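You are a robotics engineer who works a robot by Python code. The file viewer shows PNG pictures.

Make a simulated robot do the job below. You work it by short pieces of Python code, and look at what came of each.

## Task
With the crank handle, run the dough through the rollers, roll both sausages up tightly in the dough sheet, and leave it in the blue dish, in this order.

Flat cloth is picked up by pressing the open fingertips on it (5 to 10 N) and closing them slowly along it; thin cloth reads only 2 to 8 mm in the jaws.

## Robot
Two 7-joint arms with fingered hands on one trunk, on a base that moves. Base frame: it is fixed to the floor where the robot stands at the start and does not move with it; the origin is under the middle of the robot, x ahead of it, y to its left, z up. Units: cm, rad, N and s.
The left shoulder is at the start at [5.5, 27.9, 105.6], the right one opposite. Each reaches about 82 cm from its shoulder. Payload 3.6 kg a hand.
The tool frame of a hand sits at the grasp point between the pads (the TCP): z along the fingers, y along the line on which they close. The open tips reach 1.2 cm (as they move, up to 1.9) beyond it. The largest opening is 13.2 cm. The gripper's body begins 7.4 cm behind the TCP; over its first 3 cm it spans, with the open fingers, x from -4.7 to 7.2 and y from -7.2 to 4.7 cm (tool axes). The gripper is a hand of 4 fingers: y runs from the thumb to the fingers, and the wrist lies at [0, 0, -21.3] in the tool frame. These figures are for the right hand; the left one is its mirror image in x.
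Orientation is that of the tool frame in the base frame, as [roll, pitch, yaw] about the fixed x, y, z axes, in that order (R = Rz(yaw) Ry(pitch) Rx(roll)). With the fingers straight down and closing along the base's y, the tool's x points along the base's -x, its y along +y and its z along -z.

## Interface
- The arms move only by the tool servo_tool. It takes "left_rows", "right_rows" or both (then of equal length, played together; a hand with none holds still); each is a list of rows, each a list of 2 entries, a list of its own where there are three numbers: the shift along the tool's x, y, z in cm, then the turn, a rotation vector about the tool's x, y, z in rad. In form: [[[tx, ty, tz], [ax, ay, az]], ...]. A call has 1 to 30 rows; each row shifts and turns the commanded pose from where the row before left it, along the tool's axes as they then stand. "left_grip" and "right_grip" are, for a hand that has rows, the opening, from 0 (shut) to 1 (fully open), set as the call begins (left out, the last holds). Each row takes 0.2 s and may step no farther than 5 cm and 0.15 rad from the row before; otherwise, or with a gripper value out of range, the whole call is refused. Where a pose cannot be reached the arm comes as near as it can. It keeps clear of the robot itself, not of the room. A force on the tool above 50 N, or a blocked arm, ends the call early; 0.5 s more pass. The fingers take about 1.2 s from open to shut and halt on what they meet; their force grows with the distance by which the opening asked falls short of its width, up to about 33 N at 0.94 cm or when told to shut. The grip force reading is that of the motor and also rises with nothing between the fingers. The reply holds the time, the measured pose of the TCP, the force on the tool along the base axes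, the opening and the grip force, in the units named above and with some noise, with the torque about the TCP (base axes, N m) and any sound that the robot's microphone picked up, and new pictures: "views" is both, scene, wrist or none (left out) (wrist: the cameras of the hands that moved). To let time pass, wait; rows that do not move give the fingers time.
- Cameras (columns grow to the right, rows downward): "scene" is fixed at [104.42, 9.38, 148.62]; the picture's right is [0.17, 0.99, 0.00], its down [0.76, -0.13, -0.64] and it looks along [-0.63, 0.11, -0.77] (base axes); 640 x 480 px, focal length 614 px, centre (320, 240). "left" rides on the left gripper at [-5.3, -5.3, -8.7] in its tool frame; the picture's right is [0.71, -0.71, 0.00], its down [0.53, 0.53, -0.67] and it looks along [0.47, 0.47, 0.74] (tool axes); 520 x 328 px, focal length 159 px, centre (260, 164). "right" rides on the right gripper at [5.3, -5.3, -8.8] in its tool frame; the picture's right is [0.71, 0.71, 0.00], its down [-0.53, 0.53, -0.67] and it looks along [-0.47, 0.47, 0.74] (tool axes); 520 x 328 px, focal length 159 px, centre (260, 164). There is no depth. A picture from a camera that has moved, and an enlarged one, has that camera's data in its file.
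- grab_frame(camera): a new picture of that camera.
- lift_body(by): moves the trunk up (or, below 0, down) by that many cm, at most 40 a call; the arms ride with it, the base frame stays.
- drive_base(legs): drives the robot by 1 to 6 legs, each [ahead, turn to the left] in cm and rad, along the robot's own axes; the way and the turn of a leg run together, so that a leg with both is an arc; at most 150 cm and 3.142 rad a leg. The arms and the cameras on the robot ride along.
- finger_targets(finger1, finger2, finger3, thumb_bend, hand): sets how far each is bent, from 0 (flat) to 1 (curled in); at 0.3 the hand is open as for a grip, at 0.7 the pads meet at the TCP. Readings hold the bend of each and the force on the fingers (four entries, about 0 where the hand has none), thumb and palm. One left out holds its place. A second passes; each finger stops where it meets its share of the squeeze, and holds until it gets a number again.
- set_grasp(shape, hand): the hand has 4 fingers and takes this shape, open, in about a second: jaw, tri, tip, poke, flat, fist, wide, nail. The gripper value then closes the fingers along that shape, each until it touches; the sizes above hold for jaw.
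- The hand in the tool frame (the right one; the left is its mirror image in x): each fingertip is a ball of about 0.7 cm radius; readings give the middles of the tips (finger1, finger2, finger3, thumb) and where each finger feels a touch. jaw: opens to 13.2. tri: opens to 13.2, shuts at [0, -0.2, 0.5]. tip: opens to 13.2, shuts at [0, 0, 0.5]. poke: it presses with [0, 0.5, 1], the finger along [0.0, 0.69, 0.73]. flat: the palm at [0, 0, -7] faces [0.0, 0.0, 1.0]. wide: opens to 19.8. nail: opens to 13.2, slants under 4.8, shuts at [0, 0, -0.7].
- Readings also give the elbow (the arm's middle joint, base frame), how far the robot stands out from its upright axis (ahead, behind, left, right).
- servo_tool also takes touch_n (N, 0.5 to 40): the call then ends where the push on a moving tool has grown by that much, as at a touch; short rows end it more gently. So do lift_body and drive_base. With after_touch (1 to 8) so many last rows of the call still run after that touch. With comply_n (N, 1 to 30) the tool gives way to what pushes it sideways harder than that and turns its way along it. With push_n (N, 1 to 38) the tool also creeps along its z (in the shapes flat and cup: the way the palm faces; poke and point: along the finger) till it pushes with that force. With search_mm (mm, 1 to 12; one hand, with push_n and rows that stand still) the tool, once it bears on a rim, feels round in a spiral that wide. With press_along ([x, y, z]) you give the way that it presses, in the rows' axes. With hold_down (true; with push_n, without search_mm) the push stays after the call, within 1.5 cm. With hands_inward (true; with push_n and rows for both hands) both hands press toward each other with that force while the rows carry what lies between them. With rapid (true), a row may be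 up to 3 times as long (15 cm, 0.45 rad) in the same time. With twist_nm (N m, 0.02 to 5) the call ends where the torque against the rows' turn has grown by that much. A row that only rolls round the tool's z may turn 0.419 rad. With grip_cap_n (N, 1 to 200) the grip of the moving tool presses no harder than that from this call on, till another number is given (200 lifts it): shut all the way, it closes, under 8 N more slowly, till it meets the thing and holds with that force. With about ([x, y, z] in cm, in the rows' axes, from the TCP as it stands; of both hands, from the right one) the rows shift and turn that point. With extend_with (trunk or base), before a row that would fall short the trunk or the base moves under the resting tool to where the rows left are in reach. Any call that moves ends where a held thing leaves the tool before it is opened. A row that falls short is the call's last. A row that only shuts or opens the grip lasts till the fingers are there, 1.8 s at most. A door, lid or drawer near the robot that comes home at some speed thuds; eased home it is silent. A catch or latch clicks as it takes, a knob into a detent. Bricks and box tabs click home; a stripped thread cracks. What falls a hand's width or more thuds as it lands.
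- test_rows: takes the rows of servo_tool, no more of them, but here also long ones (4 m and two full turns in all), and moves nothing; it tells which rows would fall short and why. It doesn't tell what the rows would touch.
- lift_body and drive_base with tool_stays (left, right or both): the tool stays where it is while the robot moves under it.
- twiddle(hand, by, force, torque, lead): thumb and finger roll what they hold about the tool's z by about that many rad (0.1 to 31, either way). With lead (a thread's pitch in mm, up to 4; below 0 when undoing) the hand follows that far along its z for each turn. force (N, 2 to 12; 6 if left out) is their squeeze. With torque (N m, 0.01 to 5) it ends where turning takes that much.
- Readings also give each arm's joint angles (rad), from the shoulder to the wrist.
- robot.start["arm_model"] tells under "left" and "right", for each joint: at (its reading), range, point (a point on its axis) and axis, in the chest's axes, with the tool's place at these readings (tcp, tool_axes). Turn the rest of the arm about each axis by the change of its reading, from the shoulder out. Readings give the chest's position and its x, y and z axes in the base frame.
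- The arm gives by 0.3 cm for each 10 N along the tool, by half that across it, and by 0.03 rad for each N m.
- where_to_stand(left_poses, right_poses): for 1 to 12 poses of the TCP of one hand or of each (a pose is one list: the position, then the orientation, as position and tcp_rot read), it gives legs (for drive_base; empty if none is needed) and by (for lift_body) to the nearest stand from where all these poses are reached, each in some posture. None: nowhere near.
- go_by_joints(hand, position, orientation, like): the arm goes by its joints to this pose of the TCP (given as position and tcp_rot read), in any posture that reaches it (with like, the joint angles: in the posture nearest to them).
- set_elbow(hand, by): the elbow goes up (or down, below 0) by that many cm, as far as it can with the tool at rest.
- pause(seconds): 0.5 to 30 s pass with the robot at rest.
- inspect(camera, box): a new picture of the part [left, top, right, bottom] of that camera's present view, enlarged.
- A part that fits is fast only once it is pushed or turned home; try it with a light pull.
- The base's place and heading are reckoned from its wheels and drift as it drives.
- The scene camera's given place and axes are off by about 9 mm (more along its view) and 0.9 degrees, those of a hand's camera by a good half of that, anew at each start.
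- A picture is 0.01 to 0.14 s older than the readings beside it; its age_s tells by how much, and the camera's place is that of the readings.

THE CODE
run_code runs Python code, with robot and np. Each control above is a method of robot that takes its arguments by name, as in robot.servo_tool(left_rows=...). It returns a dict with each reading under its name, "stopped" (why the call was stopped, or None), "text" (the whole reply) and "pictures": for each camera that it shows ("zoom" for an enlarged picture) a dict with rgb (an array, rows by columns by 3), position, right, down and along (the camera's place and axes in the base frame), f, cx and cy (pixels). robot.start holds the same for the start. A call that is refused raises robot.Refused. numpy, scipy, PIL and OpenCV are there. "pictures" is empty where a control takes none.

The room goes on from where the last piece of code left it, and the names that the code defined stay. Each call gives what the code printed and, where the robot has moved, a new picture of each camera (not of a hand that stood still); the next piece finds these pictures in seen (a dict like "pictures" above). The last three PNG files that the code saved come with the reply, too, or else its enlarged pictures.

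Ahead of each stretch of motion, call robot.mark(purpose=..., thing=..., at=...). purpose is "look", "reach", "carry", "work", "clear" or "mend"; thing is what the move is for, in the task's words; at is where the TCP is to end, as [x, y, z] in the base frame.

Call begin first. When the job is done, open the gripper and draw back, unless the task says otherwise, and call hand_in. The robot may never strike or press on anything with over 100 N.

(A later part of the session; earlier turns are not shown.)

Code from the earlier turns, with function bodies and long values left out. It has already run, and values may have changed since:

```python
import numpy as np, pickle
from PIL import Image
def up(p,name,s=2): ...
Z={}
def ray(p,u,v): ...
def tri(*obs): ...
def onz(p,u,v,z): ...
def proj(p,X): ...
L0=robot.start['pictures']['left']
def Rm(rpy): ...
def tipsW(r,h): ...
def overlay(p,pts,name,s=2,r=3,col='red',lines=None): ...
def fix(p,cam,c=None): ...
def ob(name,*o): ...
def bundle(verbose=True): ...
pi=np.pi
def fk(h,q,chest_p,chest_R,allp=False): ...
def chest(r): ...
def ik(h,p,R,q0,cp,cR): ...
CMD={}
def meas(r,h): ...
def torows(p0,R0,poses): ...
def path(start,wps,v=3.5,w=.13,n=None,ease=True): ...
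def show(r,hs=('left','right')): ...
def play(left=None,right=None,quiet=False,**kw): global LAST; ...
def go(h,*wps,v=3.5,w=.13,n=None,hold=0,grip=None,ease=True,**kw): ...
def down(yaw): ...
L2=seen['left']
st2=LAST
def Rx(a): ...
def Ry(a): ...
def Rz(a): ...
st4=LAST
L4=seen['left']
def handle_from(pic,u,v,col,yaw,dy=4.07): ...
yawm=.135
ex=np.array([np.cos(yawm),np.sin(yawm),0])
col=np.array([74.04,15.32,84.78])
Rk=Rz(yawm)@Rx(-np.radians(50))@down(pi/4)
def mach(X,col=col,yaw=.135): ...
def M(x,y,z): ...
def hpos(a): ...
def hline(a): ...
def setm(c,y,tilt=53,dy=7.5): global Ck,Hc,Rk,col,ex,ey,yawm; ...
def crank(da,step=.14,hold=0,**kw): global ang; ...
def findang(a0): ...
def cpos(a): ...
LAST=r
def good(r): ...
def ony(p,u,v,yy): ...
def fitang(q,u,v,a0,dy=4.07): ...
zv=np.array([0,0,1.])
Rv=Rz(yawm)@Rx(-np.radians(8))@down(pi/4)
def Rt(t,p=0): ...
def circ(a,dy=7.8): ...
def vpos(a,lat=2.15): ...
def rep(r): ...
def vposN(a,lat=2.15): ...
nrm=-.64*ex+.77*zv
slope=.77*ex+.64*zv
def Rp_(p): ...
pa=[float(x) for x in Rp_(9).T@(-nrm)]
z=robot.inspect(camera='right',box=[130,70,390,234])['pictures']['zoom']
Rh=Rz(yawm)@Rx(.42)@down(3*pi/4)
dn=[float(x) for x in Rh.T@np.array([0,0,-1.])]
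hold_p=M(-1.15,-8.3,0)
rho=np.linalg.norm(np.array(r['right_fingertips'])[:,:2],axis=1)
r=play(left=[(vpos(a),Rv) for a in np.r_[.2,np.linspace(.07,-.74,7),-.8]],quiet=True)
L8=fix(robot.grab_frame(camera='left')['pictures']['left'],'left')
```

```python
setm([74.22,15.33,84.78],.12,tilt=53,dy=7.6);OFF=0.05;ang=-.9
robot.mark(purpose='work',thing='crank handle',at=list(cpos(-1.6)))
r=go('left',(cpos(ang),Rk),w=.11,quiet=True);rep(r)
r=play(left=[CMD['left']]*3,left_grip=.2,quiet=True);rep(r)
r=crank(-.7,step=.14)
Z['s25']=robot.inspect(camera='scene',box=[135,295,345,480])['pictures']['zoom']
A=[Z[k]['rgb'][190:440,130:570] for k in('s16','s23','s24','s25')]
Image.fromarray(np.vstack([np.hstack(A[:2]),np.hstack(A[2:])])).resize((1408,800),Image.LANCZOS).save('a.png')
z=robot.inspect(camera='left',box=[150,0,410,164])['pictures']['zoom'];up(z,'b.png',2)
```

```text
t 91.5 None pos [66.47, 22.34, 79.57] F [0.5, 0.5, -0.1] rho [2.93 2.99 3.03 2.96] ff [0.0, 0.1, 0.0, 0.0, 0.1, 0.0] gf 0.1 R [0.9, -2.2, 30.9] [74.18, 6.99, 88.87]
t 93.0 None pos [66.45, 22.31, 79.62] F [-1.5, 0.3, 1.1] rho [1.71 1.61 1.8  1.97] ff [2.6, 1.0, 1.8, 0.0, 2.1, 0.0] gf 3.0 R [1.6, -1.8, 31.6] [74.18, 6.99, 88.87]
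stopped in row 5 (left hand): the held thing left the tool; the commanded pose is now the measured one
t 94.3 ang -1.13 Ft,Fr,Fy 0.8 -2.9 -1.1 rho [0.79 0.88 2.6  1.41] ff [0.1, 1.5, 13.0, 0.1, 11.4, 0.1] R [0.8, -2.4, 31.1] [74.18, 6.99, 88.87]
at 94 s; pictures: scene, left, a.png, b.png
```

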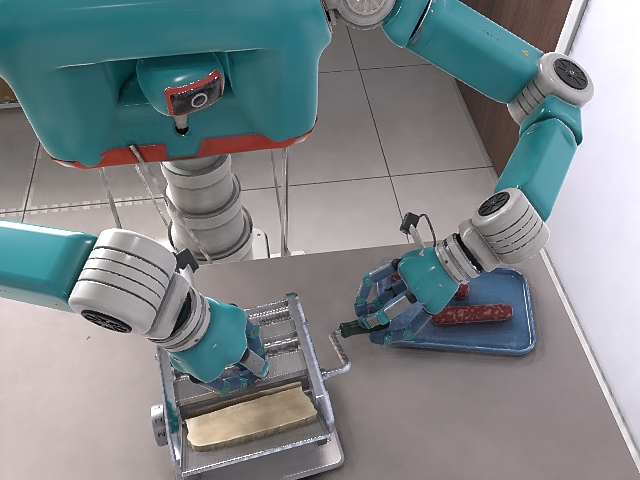

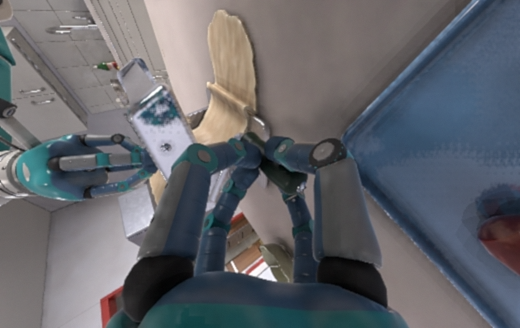

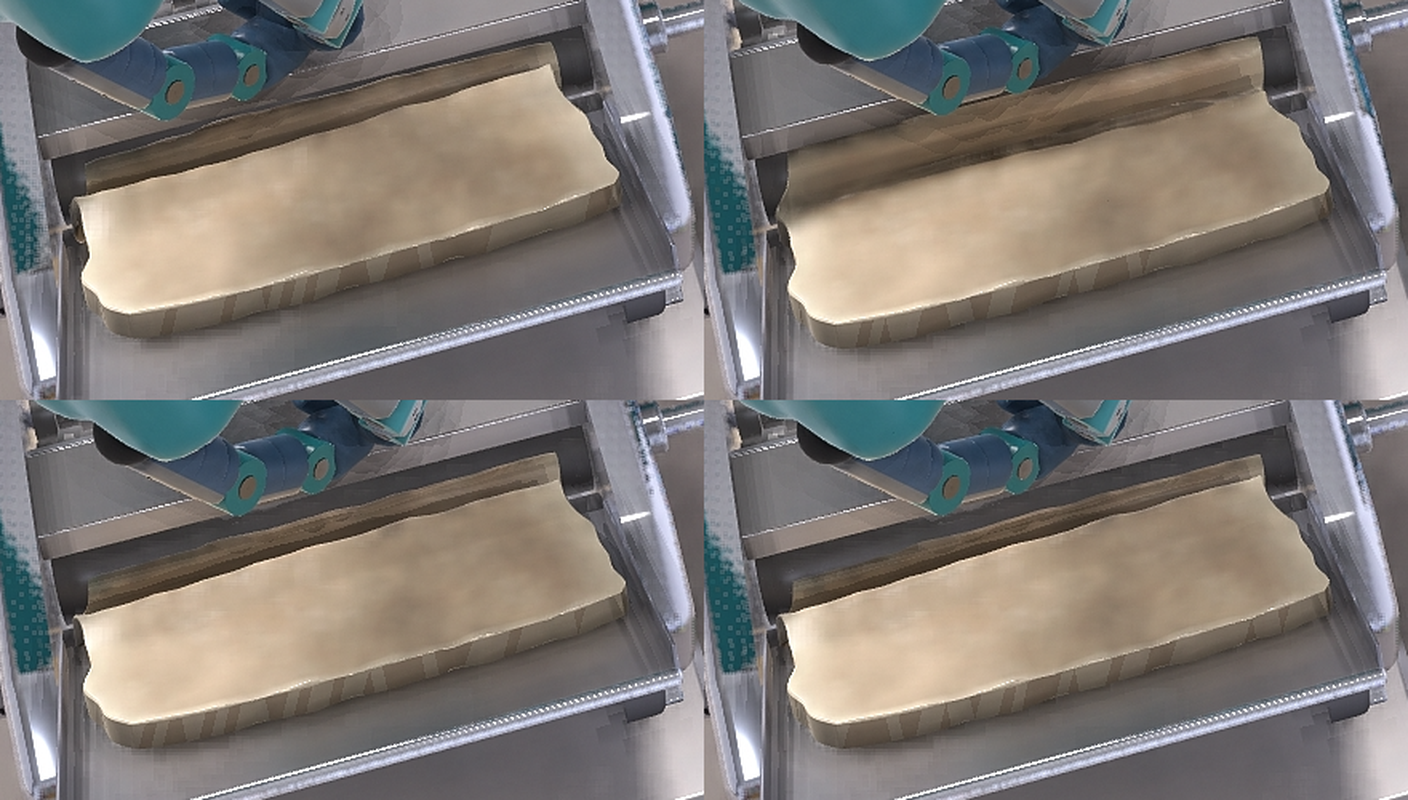

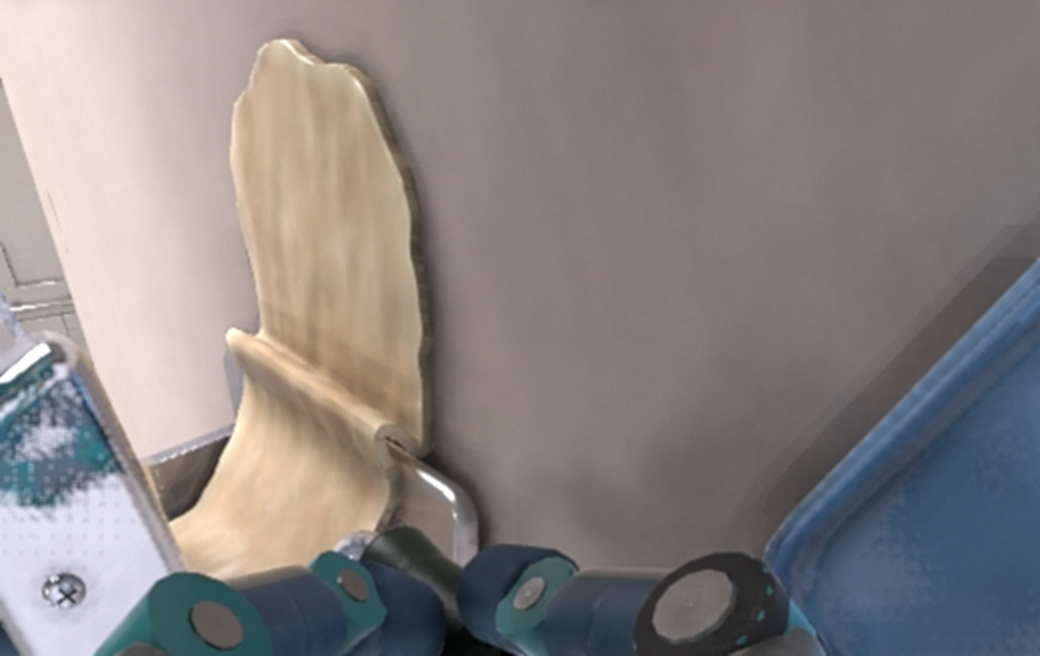

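```python
def intool(p,st,h,u,v,yy=-.85):
    P,R=meas(st,h);o,d=ray(p,u,v);o=R.T@(o-P);d=R.T@d
    return (o+d*(yy-o[1])/d[1]).round(2)
for n,p,st,uvs in [('open',L0,robot.start,[(443,413),(468,271)]),('.42',L2,st2,[(507,427),(615,362)]),('shut',L4,st4,[(625,476),(722,447)])]:
    print(n,st['left_fingertips'][0],[intool(fix(p,'left'),st,'left',u/3,v/3) for u,v in uvs])
q=fix(robot.inspect(camera='scene',box=[310,260,470,380])['pictures']['zoom'],'scene')
overlay(q,[],'a.png',2,lines=[hline(-1.0)])
```

```text
open [-7.31, 0.0, 0.5] [array([-5.78, -0.85, -3.95]), array([-6.75, -0.85, -1.42])]
.42 [-3.44, -0.03, 0.55] [array([-5.27, -0.85, -3.77]), array([-4.6 , -0.85, -1.19])]
shut [-0.37, -0.03, -0.07] [array([-3.84, -0.85, -3.46]), array([-2.38, -0.85, -1.38])]
at 94 s; pictures: a.png
```

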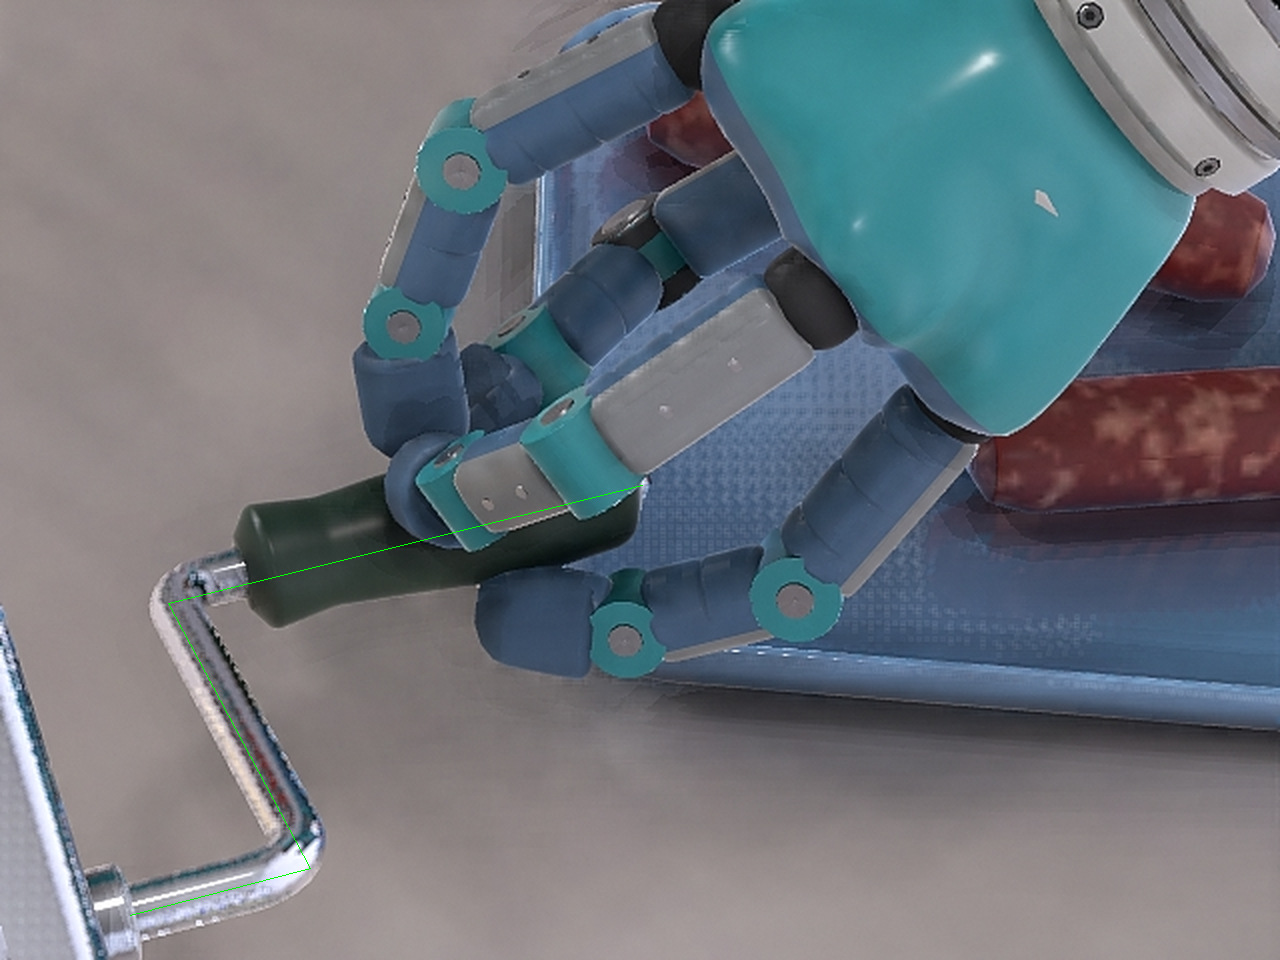

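```python
def Ra(a): return Rt(5+3*np.cos(a))
def Hh(a): return circ(a,7.65+.15*np.cos(a))
def tang(a): return -(np.cos(a)*ex+np.sin(a)*zv)
def cage(a): 
    R=Ra(a);return (Hh(a)+2.55*R[:,2]+.45*tang(a),R)
def far(a): 
    R=Ra(a);return (Hh(a)-2.15*ex-.5*R[:,2],R)
def near(a): 
    R=Ra(a);return (Hh(a)+2.15*ex-.5*R[:,2],R)
def under(a):
    R=Ra(a);return (Hh(a)+2.6*R[:,2],R)
def arc(f,a0,a1,step=.18):
    N=int(np.ceil(abs(a1-a0)/step+1.0));wt=np.ones(N);wt[0]=wt[-1]=.5
    return [f(a) for a in a0+np.cumsum(wt)/wt.sum()*(a1-a0)]
robot.mark(purpose='mend',thing='crank handle',at=list(under(-1.01)[0]))
p0=CMD['left']
r=play(left=[p0]+path(p0,[under(-1.01)],w=.12),left_grip=.33,quiet=True);rep(r)
r=play(left=[CMD['left']]*2,left_grip=0,quiet=True);rep(r)
robot.mark(purpose='work',thing='crank handle',at=list(cage(-1.75)[0]))
r=play(left=arc(cage,-.97,-1.75,.15),quiet=True);rep(r)
Z['s26']=robot.inspect(camera='scene',box=[135,295,345,480])['pictures']['zoom']
A=[Z[k]['rgb'][190:440,130:570] for k in('s25','s26')]
Image.fromarray(np.hstack(A)).resize((1408,400),Image.LANCZOS).save('a.png')
L9=fix(robot.grab_frame(camera='left')['pictures']['left'],'left');overlay(L9,[],'b.png',3,lines=[hline(-1.75)])
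```

```text
t 97.5 None pos [65.98, 21.91, 77.44] F [-0.7, -0.1, -0.1] rho [2.94 2.82 2.86 2.85] ff [0.0, 0.1, 0.1, 0.1, 0.1, 0.0] gf 0.0 R [-0.1, -2.8, 30.0] [74.18, 6.99, 88.87]
t 99.8 None pos [65.96, 21.95, 77.41] F [-1.2, -0.2, 0.0] rho [0.6  0.3  0.64 0.4 ] ff [0.0, 0.1, 0.0, 0.0, 1.5, 0.0] gf 16.7 R [1.2, -2.8, 30.6] [74.18, 6.99, 88.87]
t 101.6 None pos [64.48, 21.76, 84.15] F [-6.7, -0.1, -8.5] rho [0.6 0.3 0.6 0.4] ff [0.1, 6.3, 2.2, 0.0, 10.4, 0.0] gf 33.1 R [0.1, -3.3, 30.3] [74.18, 6.99, 88.87]
at 102 s; pictures: scene, left, a.png, b.png
```

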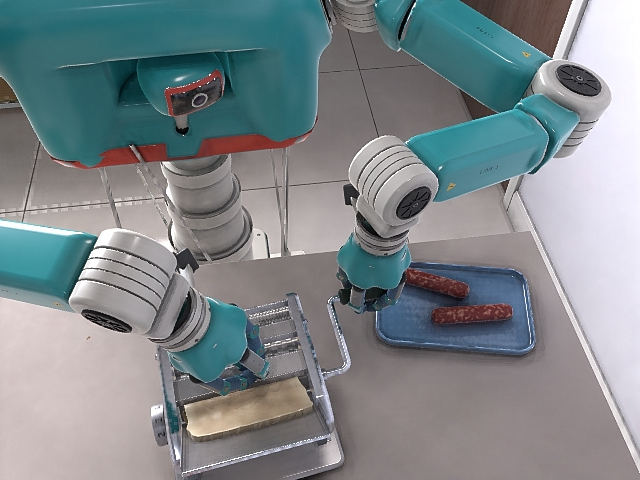

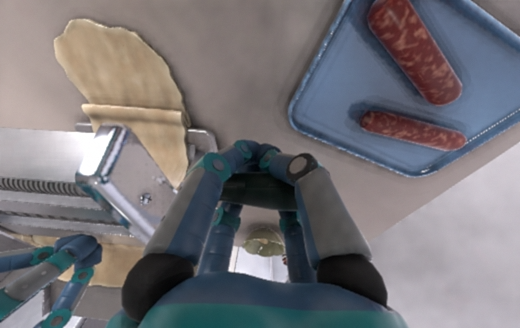

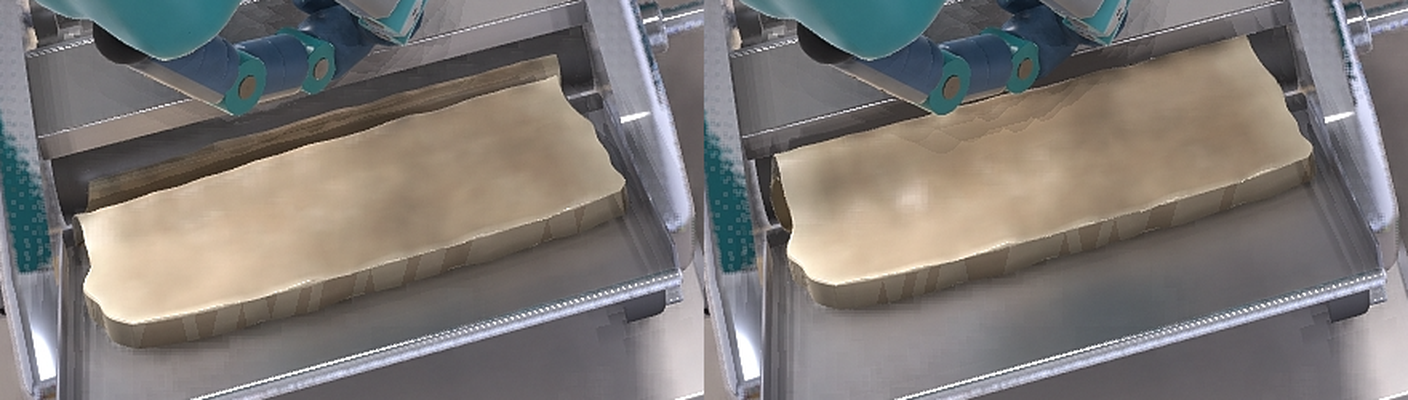

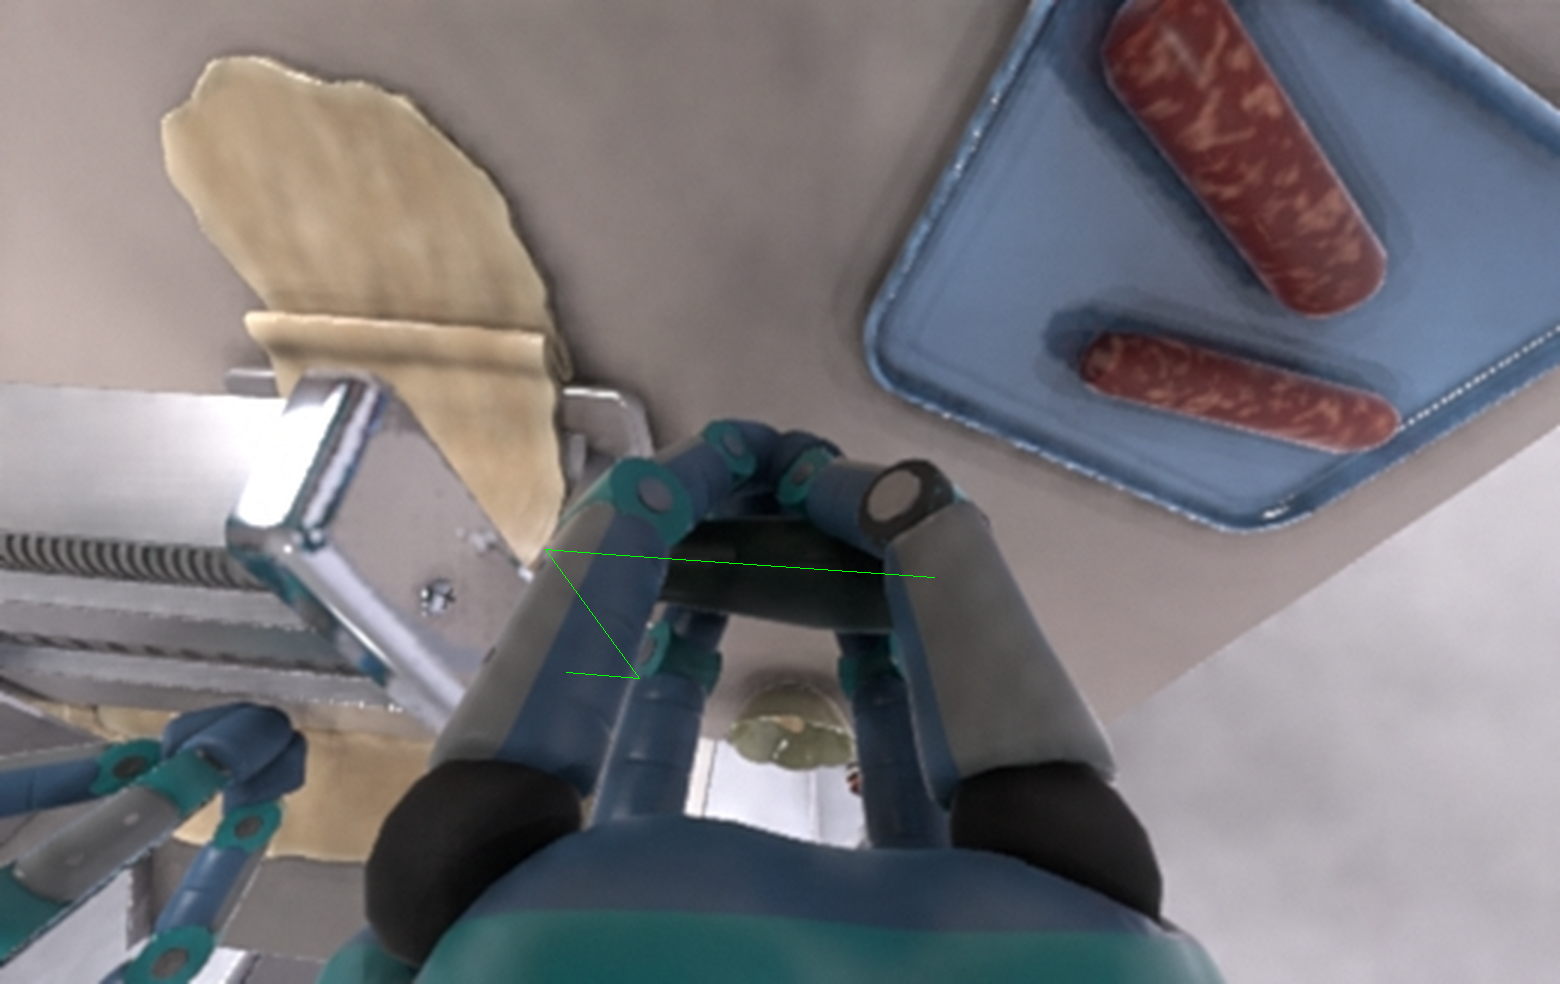

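```python
def okF(r,lim=17): return (not r['stopped']) and np.linalg.norm(r['left_contact_force'])<lim
def seg_open(aTop):
    # from the hook at the top: rise while opening, near pair pushes to the far side, shift, far pair pushes on
    a0=aTop+.2
    pre=[CMD['left']]+path(CMD['left'],[near(a0+.05)],n=3,ease=False)
    aM=aTop-(aTop%(2*pi))+pi/2
    A=arc(near,a0+.05,aM+.17,.19)
    e=A[-1];f=far(aM+.17)
    sh=[(e[0]*.8+f[0]*.2+.7*zv,e[1]),(e[0]*.2+f[0]*.8+.8*zv,e[1]),(f[0]+.45*zv,f[1])]
    B=[far(a) for a in np.linspace(aM+.05,aM-pi/2-.75,13)]+[far(aM-pi/2-.83)]
    return pre+A,sh+B
robot.mark(purpose='work',thing='crank handle',at=list(far(-.83)[0]))
r=play(left=arc(cage,-1.75,-pi-.15,.18),quiet=True);rep(r)
if okF(r):
    P1_,P2_=seg_open(-pi-.15)
    r=play(left=P1_,left_grip=.355,quiet=True);rep(r)
    Z['s27']=robot.inspect(camera='scene',box=[135,295,345,480])['pictures']['zoom']
    q=fix(robot.inspect(camera='scene',box=[310,350,470,470])['pictures']['zoom'],'scene');overlay(q,[],'b.png',2,lines=[hline(pi/2+.03)])
    up(Z['s27'],'a.png',1.5)
```

```text
t 104.2 None pos [74.62, 22.98, 91.04] F [-8.0, 0.3, -2.6] rho [0.6 0.3 0.6 0.4] ff [0.0, 1.3, 0.9, 0.0, 8.9, 0.0] gf 32.6 R [2.0, -3.2, 31.9] [74.17, 6.99, 88.86]
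t 109.2 None pos [83.6, 24.27, 86.84] F [-10.1, -1.8, 6.0] rho [2.99 3.03 3.06 3.23] ff [0.0, 0.1, 0.0, 0.0, 11.3, 0.0] gf 0.0 R [3.2, -1.5, 30.5] [74.17, 6.99, 88.86]
at 109 s; pictures: scene, left, b.png, a.png
```

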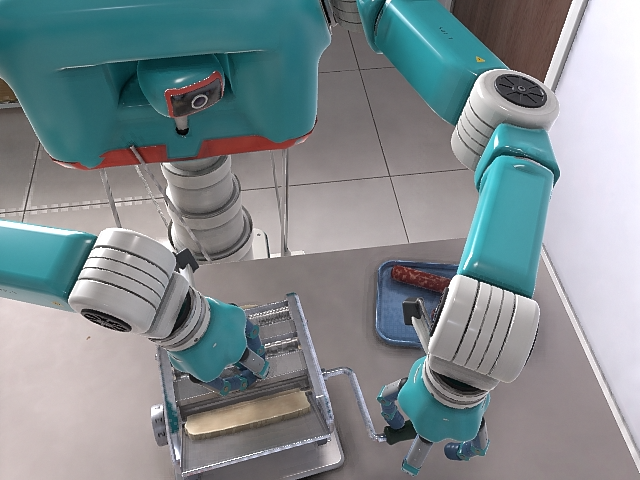

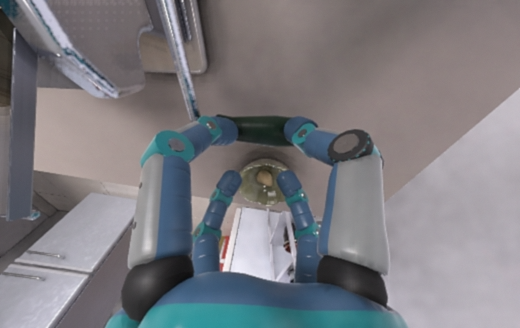

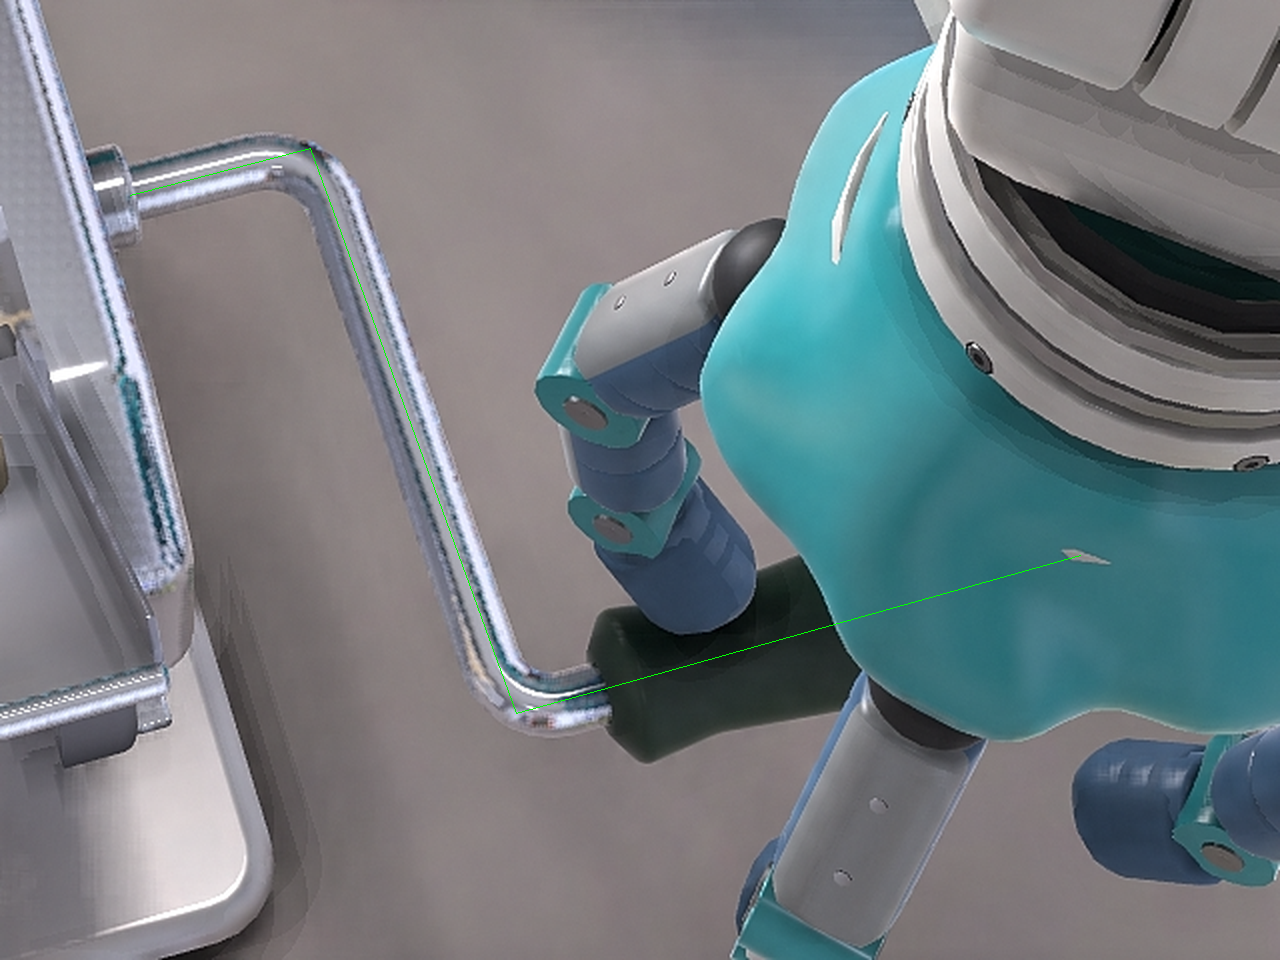

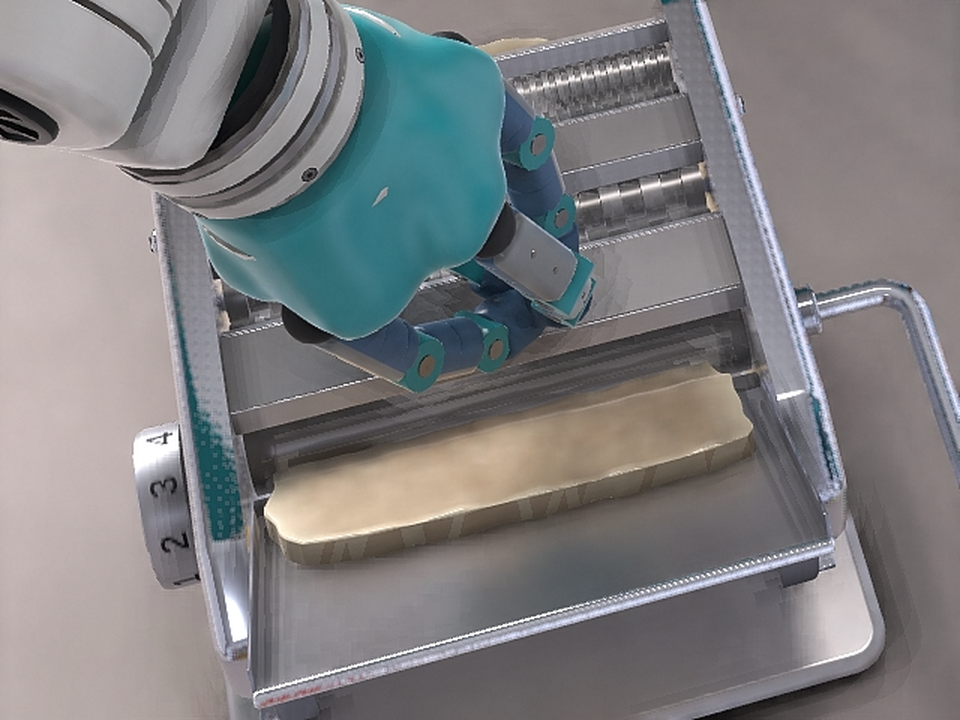

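```python
r=play(left=P2_,quiet=True);rep(r)
L10=fix(robot.grab_frame(camera='left')['pictures']['left'],'left');overlay(L10,[],'b.png',3,lines=[hline(-.95)])
Z['s28']=robot.inspect(camera='scene',box=[135,260,345,480])['pictures']['zoom'];up(Z['s28'],'a.png',1.5)
```

```text
t 113.1 None pos [65.08, 22.41, 79.19] F [10.6, 2.3, -1.2] rho [2.99 3.38 3.23 3.01] ff [0.1, 4.6, 5.4, 0.0, 0.0, 0.0] gf 0.1 R [-1.5, -3.0, 32.6] [74.18, 7.0, 88.86]
at 113 s; pictures: scene, left, b.png, a.png
```

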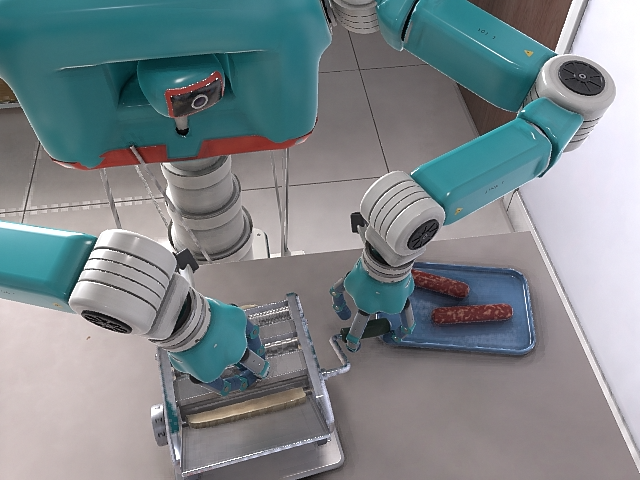

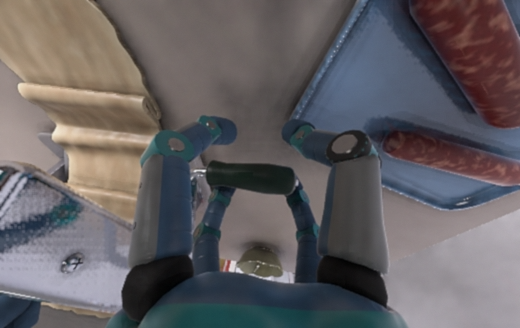

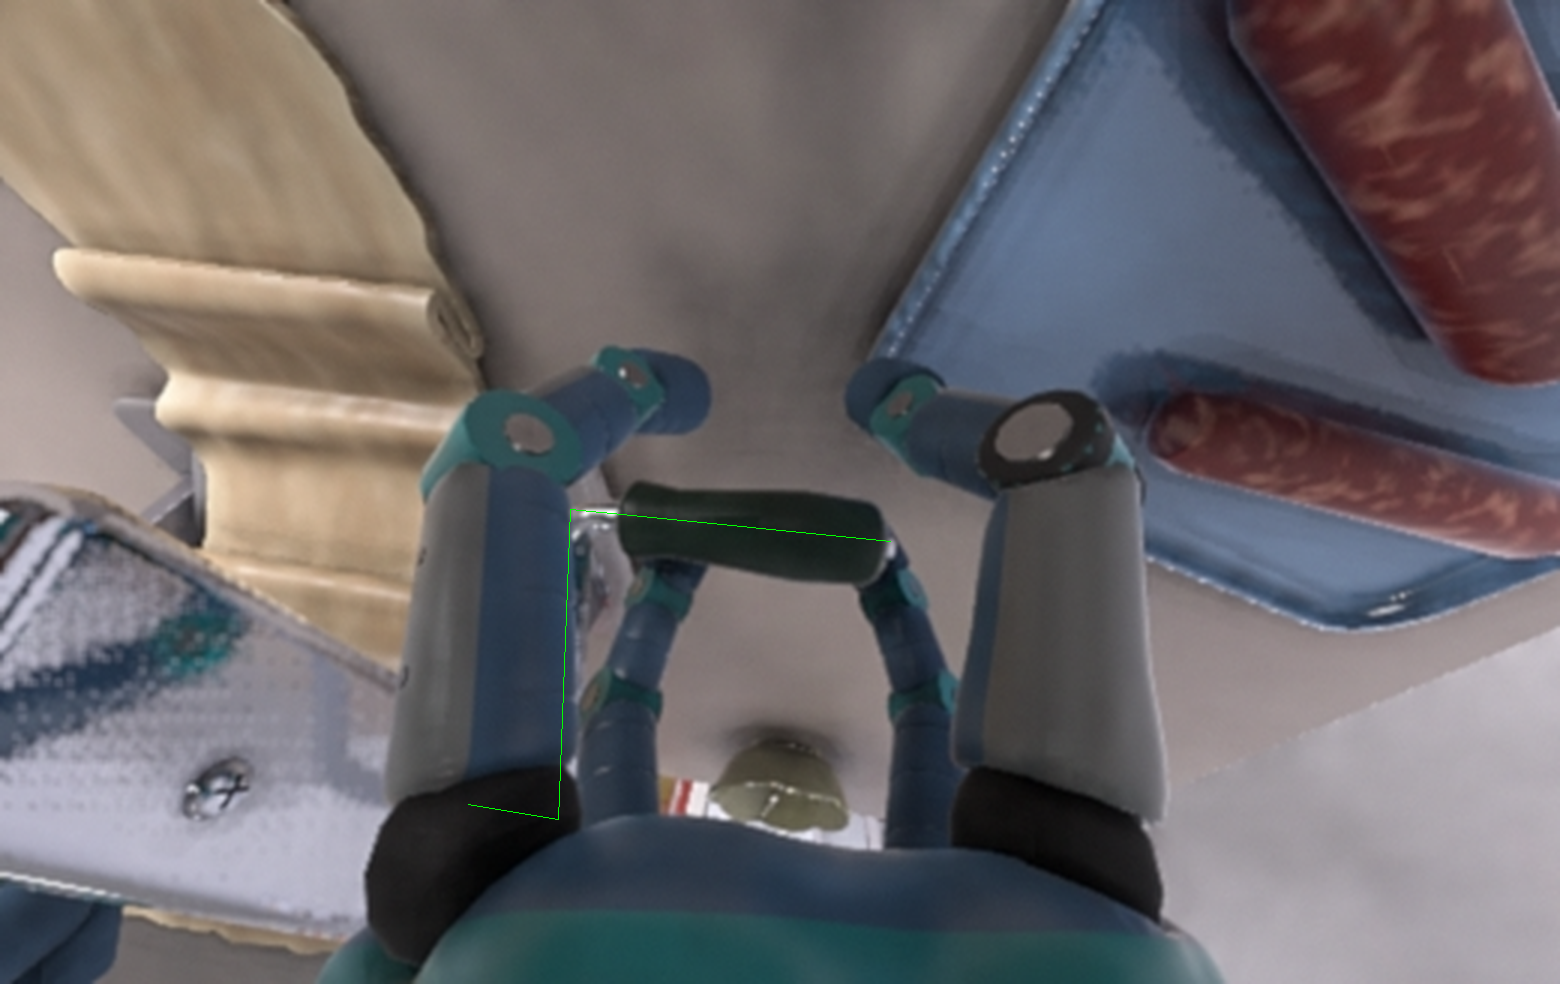

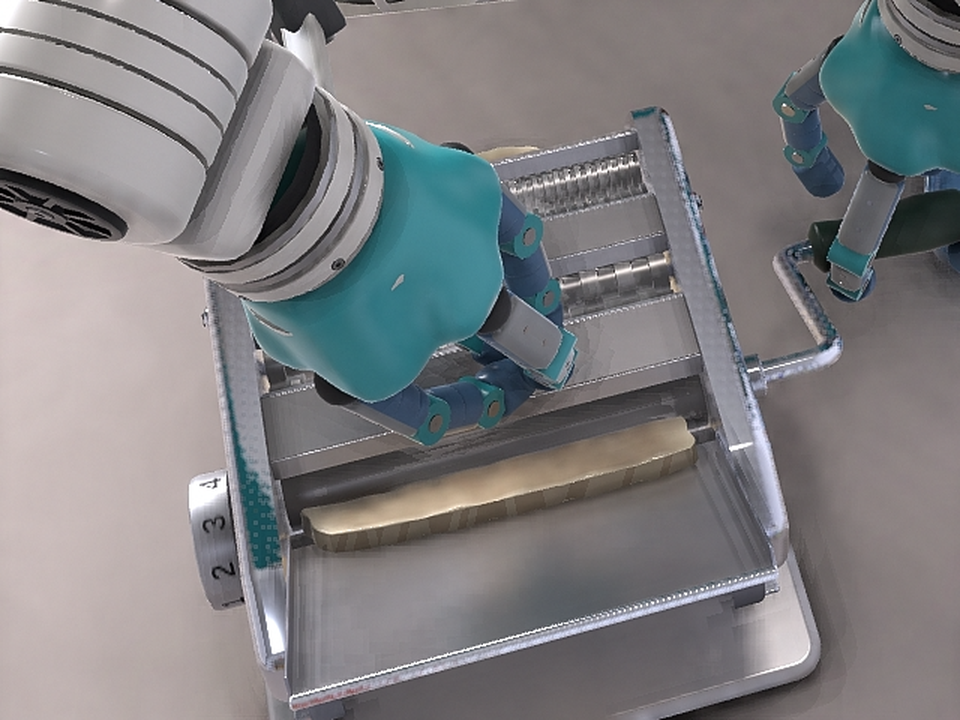

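```python
def near(a): 
    R=Ra(a);return (Hh(a)+(2.15+.3*max(0,np.sin(a))**2)*ex-.5*R[:,2],R)
def turn():
    robot.mark(purpose='work',thing='crank handle',at=list(far(-.83)[0]))
    r=play(left=path(CMD['left'],[under(-.95)],n=3),left_grip=0,quiet=True);rep(r)
    r=play(left=arc(cage,-.92,-pi-.15,.18),quiet=True);rep(r)
    if not okF(r): return r
    A,B=seg_open(-pi-.15)
    r=play(left=A,left_grip=.355,quiet=True);rep(r)
    return r,B
r,B=turn()
Z['s29']=robot.inspect(camera='scene',box=[135,260,345,480])['pictures']['zoom'];up(Z['s29'],'a.png',1.5)
```

```text
t 114.2 None pos [66.22, 22.02, 77.08] F [-0.7, 0.5, -0.8] rho [1.71 3.18 3.09 1.54] ff [0.0, 0.1, 0.1, 0.0, 0.0, 0.0] gf 0.1 R [1.3, -1.5, 31.3] [74.17, 7.0, 88.86]
t 117.7 None pos [74.76, 22.7, 90.83] F [-7.9, -3.8, 0.6] rho [0.03 0.7  0.6  0.58] ff [7.3, 0.0, 0.5, 0.1, 0.0, 0.1] gf 33.4 R [1.8, -2.4, 31.4] [74.19, 7.02, 88.86]
t 122.5 None pos [83.9, 24.36, 86.93] F [-8.0, 1.3, 4.9] rho [2.93 2.97 2.99 3.37] ff [0.1, 0.0, 0.0, 0.0, 9.7, 0.1] gf 0.1 R [2.4, -2.6, 31.2] [74.18, 7.02, 88.85]
at 122 s; pictures: scene, left, a.png
```

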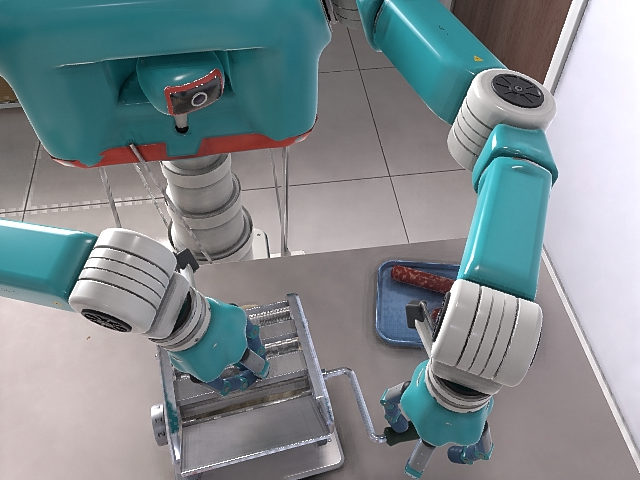

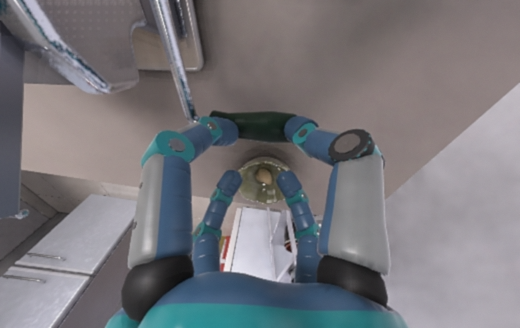

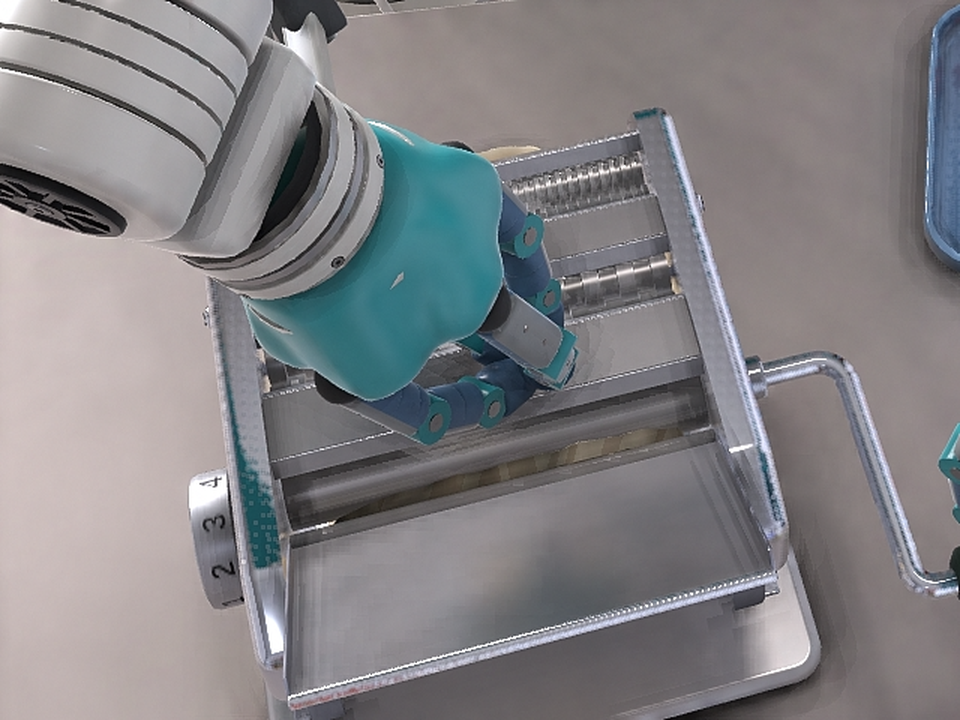

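```python
r=play(left=B,quiet=True);rep(r)
L11=fix(robot.grab_frame(camera='left')['pictures']['left'],'left');overlay(L11,[],'b.png',3,lines=[hline(-.95)])
Z['s30']=robot.inspect(camera='scene',box=[135,260,345,480])['pictures']['zoom'];up(Z['s30'],'a.png',1.5)
```

```text
t 126.4 None pos [64.61, 22.13, 79.19] F [2.8, 0.2, -0.8] rho [3.01 3.23 2.99 2.97] ff [0.1, 2.1, 0.4, 0.0, 0.0, 0.0] gf 0.1 R [0.4, -2.3, 31.6] [74.19, 7.03, 88.85]
at 126 s; pictures: scene, left, b.png, a.png
```

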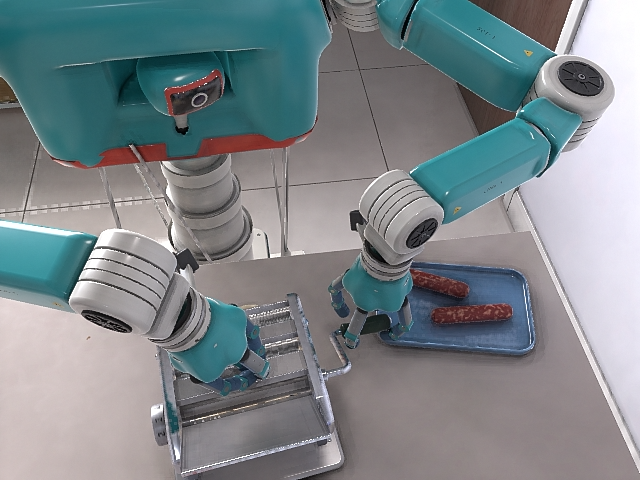

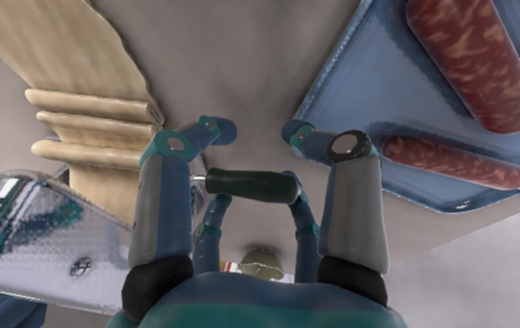

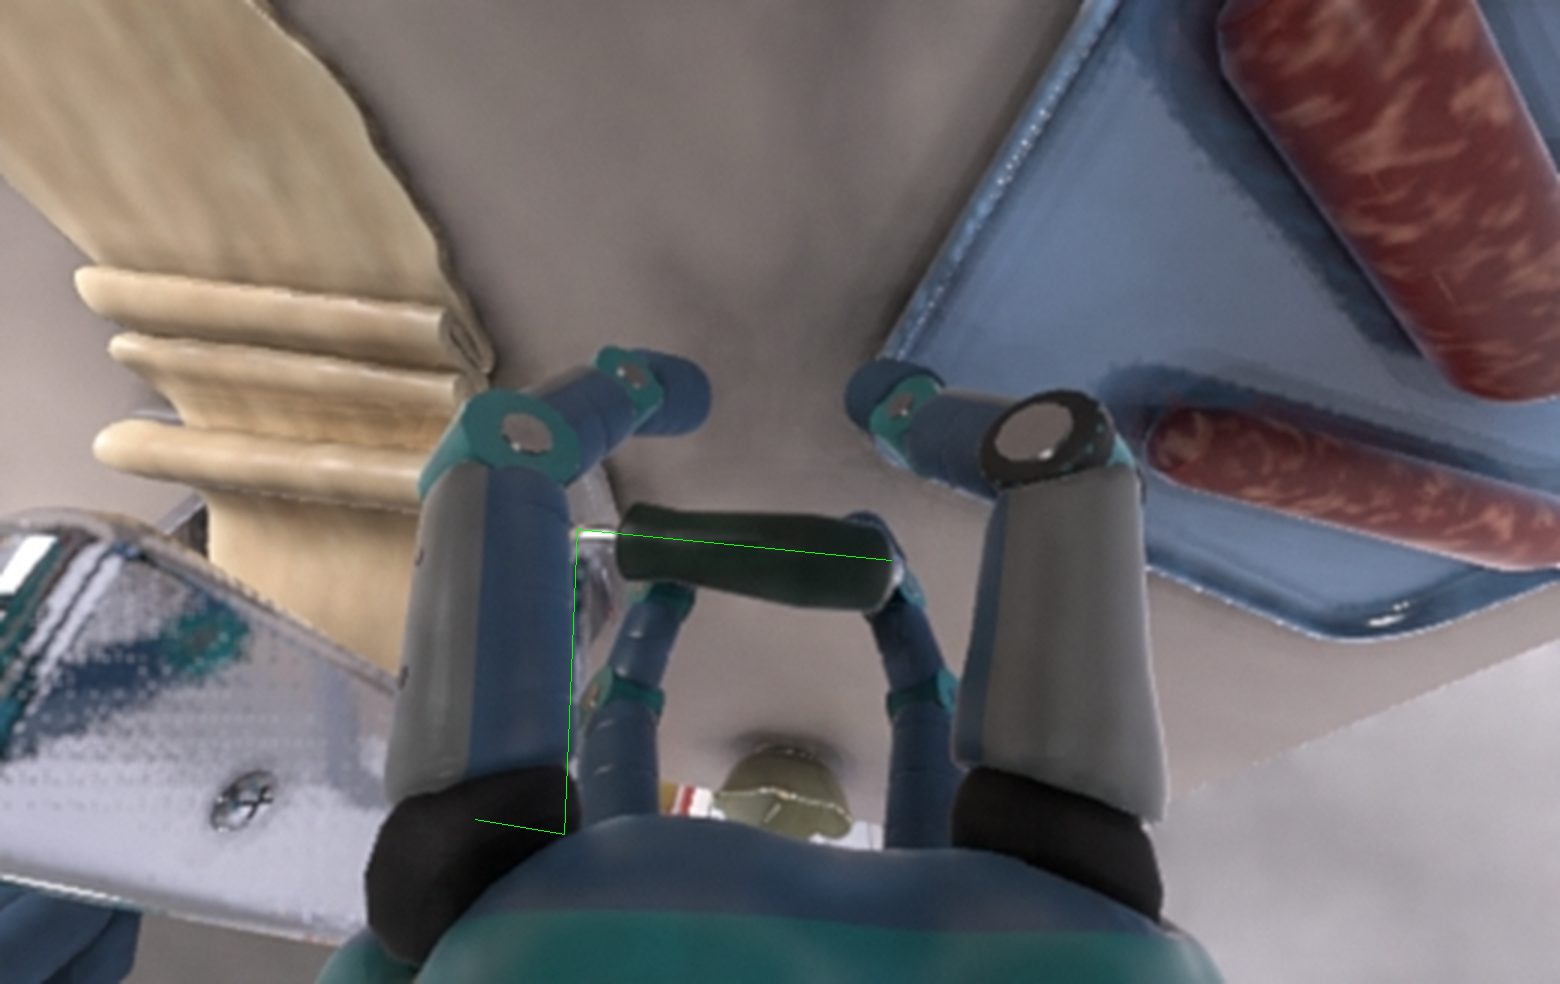

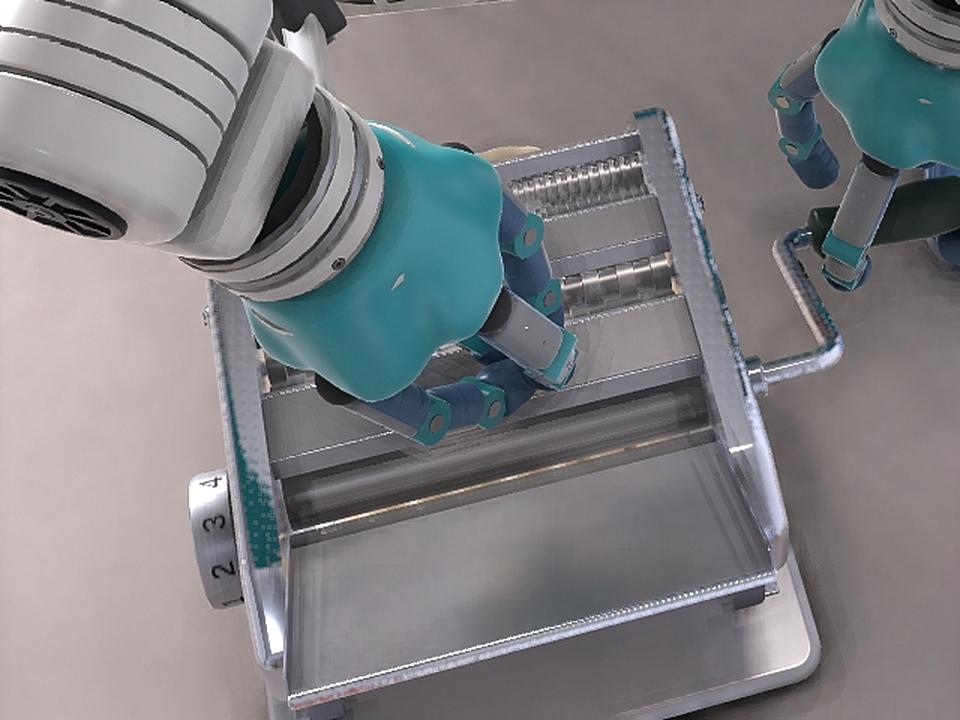

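```python
def tst(h,poses,start=None):
    s=start or meas(LAST,h)
    t=robot.test_rows(**{h+'_rows':torows(*s,[(np.array(p,float),R) for p,R in poses])})['text'];return t.split('\n')[0][:700]
print('R carry',tst('right',[([66,5,98],down(pi*.7)),([56,4.5,85],down(pi/2)),([55,4.5,75],down(pi/2)),([52,4.5,95],down(pi/2)),([53,6,108],Ry(-.3)@down(pi*.6)),([56,17,108],Rx(.45)@down(pi)),([56,0,93],Rx(.4)@down(pi)),([56.5,-22,78],Rx(.6)@down(pi))]))
print('R carry2',tst('right',[([66,5,98],down(pi*.7)),([56,4.5,85],down(pi/2)),([53,6,108],down(pi*.6)),([56,13,108],down(pi))]))
print('L saus',tst('left',[([60,30,88],down(.4)),([57.3,33.5,76],down(.31)),([56,10,86],down(-.5)),([56.5,-13,76.5],down(-pi/4)),([56.5,-18,76.5],down(-pi/4))]))
def flatR(p): return Rx(np.radians(90-p))@down(pi*.75+pi/2)
print(flatR(14).round(2), (flatR(14)@np.array([5.3,-5.3,0])).round(1))
print('R roll',tst('right',[([66,0,98],down(pi*.7)),([56,-15,88],down(pi)),([56.5,-13,81],flatR(14)),([56.5,0,80],flatR(14)),([56.5,20,80],flatR(14))]))
l=fix(L9 if False else robot.grab_frame(camera='left')['pictures']['left'],'left')
s=fix(Z['s30'],'scene');print('tip',onz(s,515/1.5,146/1.5,74.3))
print('overhang',M(-10.5,-1.5,0),M(-10.5,-17.5,0))
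l=fix(L2,'left');print([mach(onz(l,u/3,v/3,z),np.array([77,14.73,84.74]),-.035) for u,v,z in [(72,135,87.5)]])
```

```text
R carry every row is in reach
R carry2 right hand would fall short: row 4 (row 4: the arm would meet the robot's body; short by 0.4 cm and 0.07 rad; the last pose is in reach with the trunk moved by -5.0 cm; with extend_with the robot looks for a place from which the rows are in reach)
L saus left hand would fall short: row 5 (row 5: the arm would meet the robot's body; short by 3.5 cm and 0.0 rad; the last pose is in reach with the trunk moved by -25.0 cm; with extend_with the robot looks for a place from which the rows are in reach)
[[-0.71 -0.71 -0.  ]
 [-0.17  0.17  0.97]
 [-0.69  0.69 -0.24]] [ 0.  -1.8 -7.3]
R roll every row is in reach
tip [56.47  7.24 74.3 ]
overhang [63.97507763 12.58380887 84.78      ] [65.89047295 -3.3011293  84.78      ]
[array([-9.86, -1.48,  2.76])]
at 126 s; pictures: scene
```

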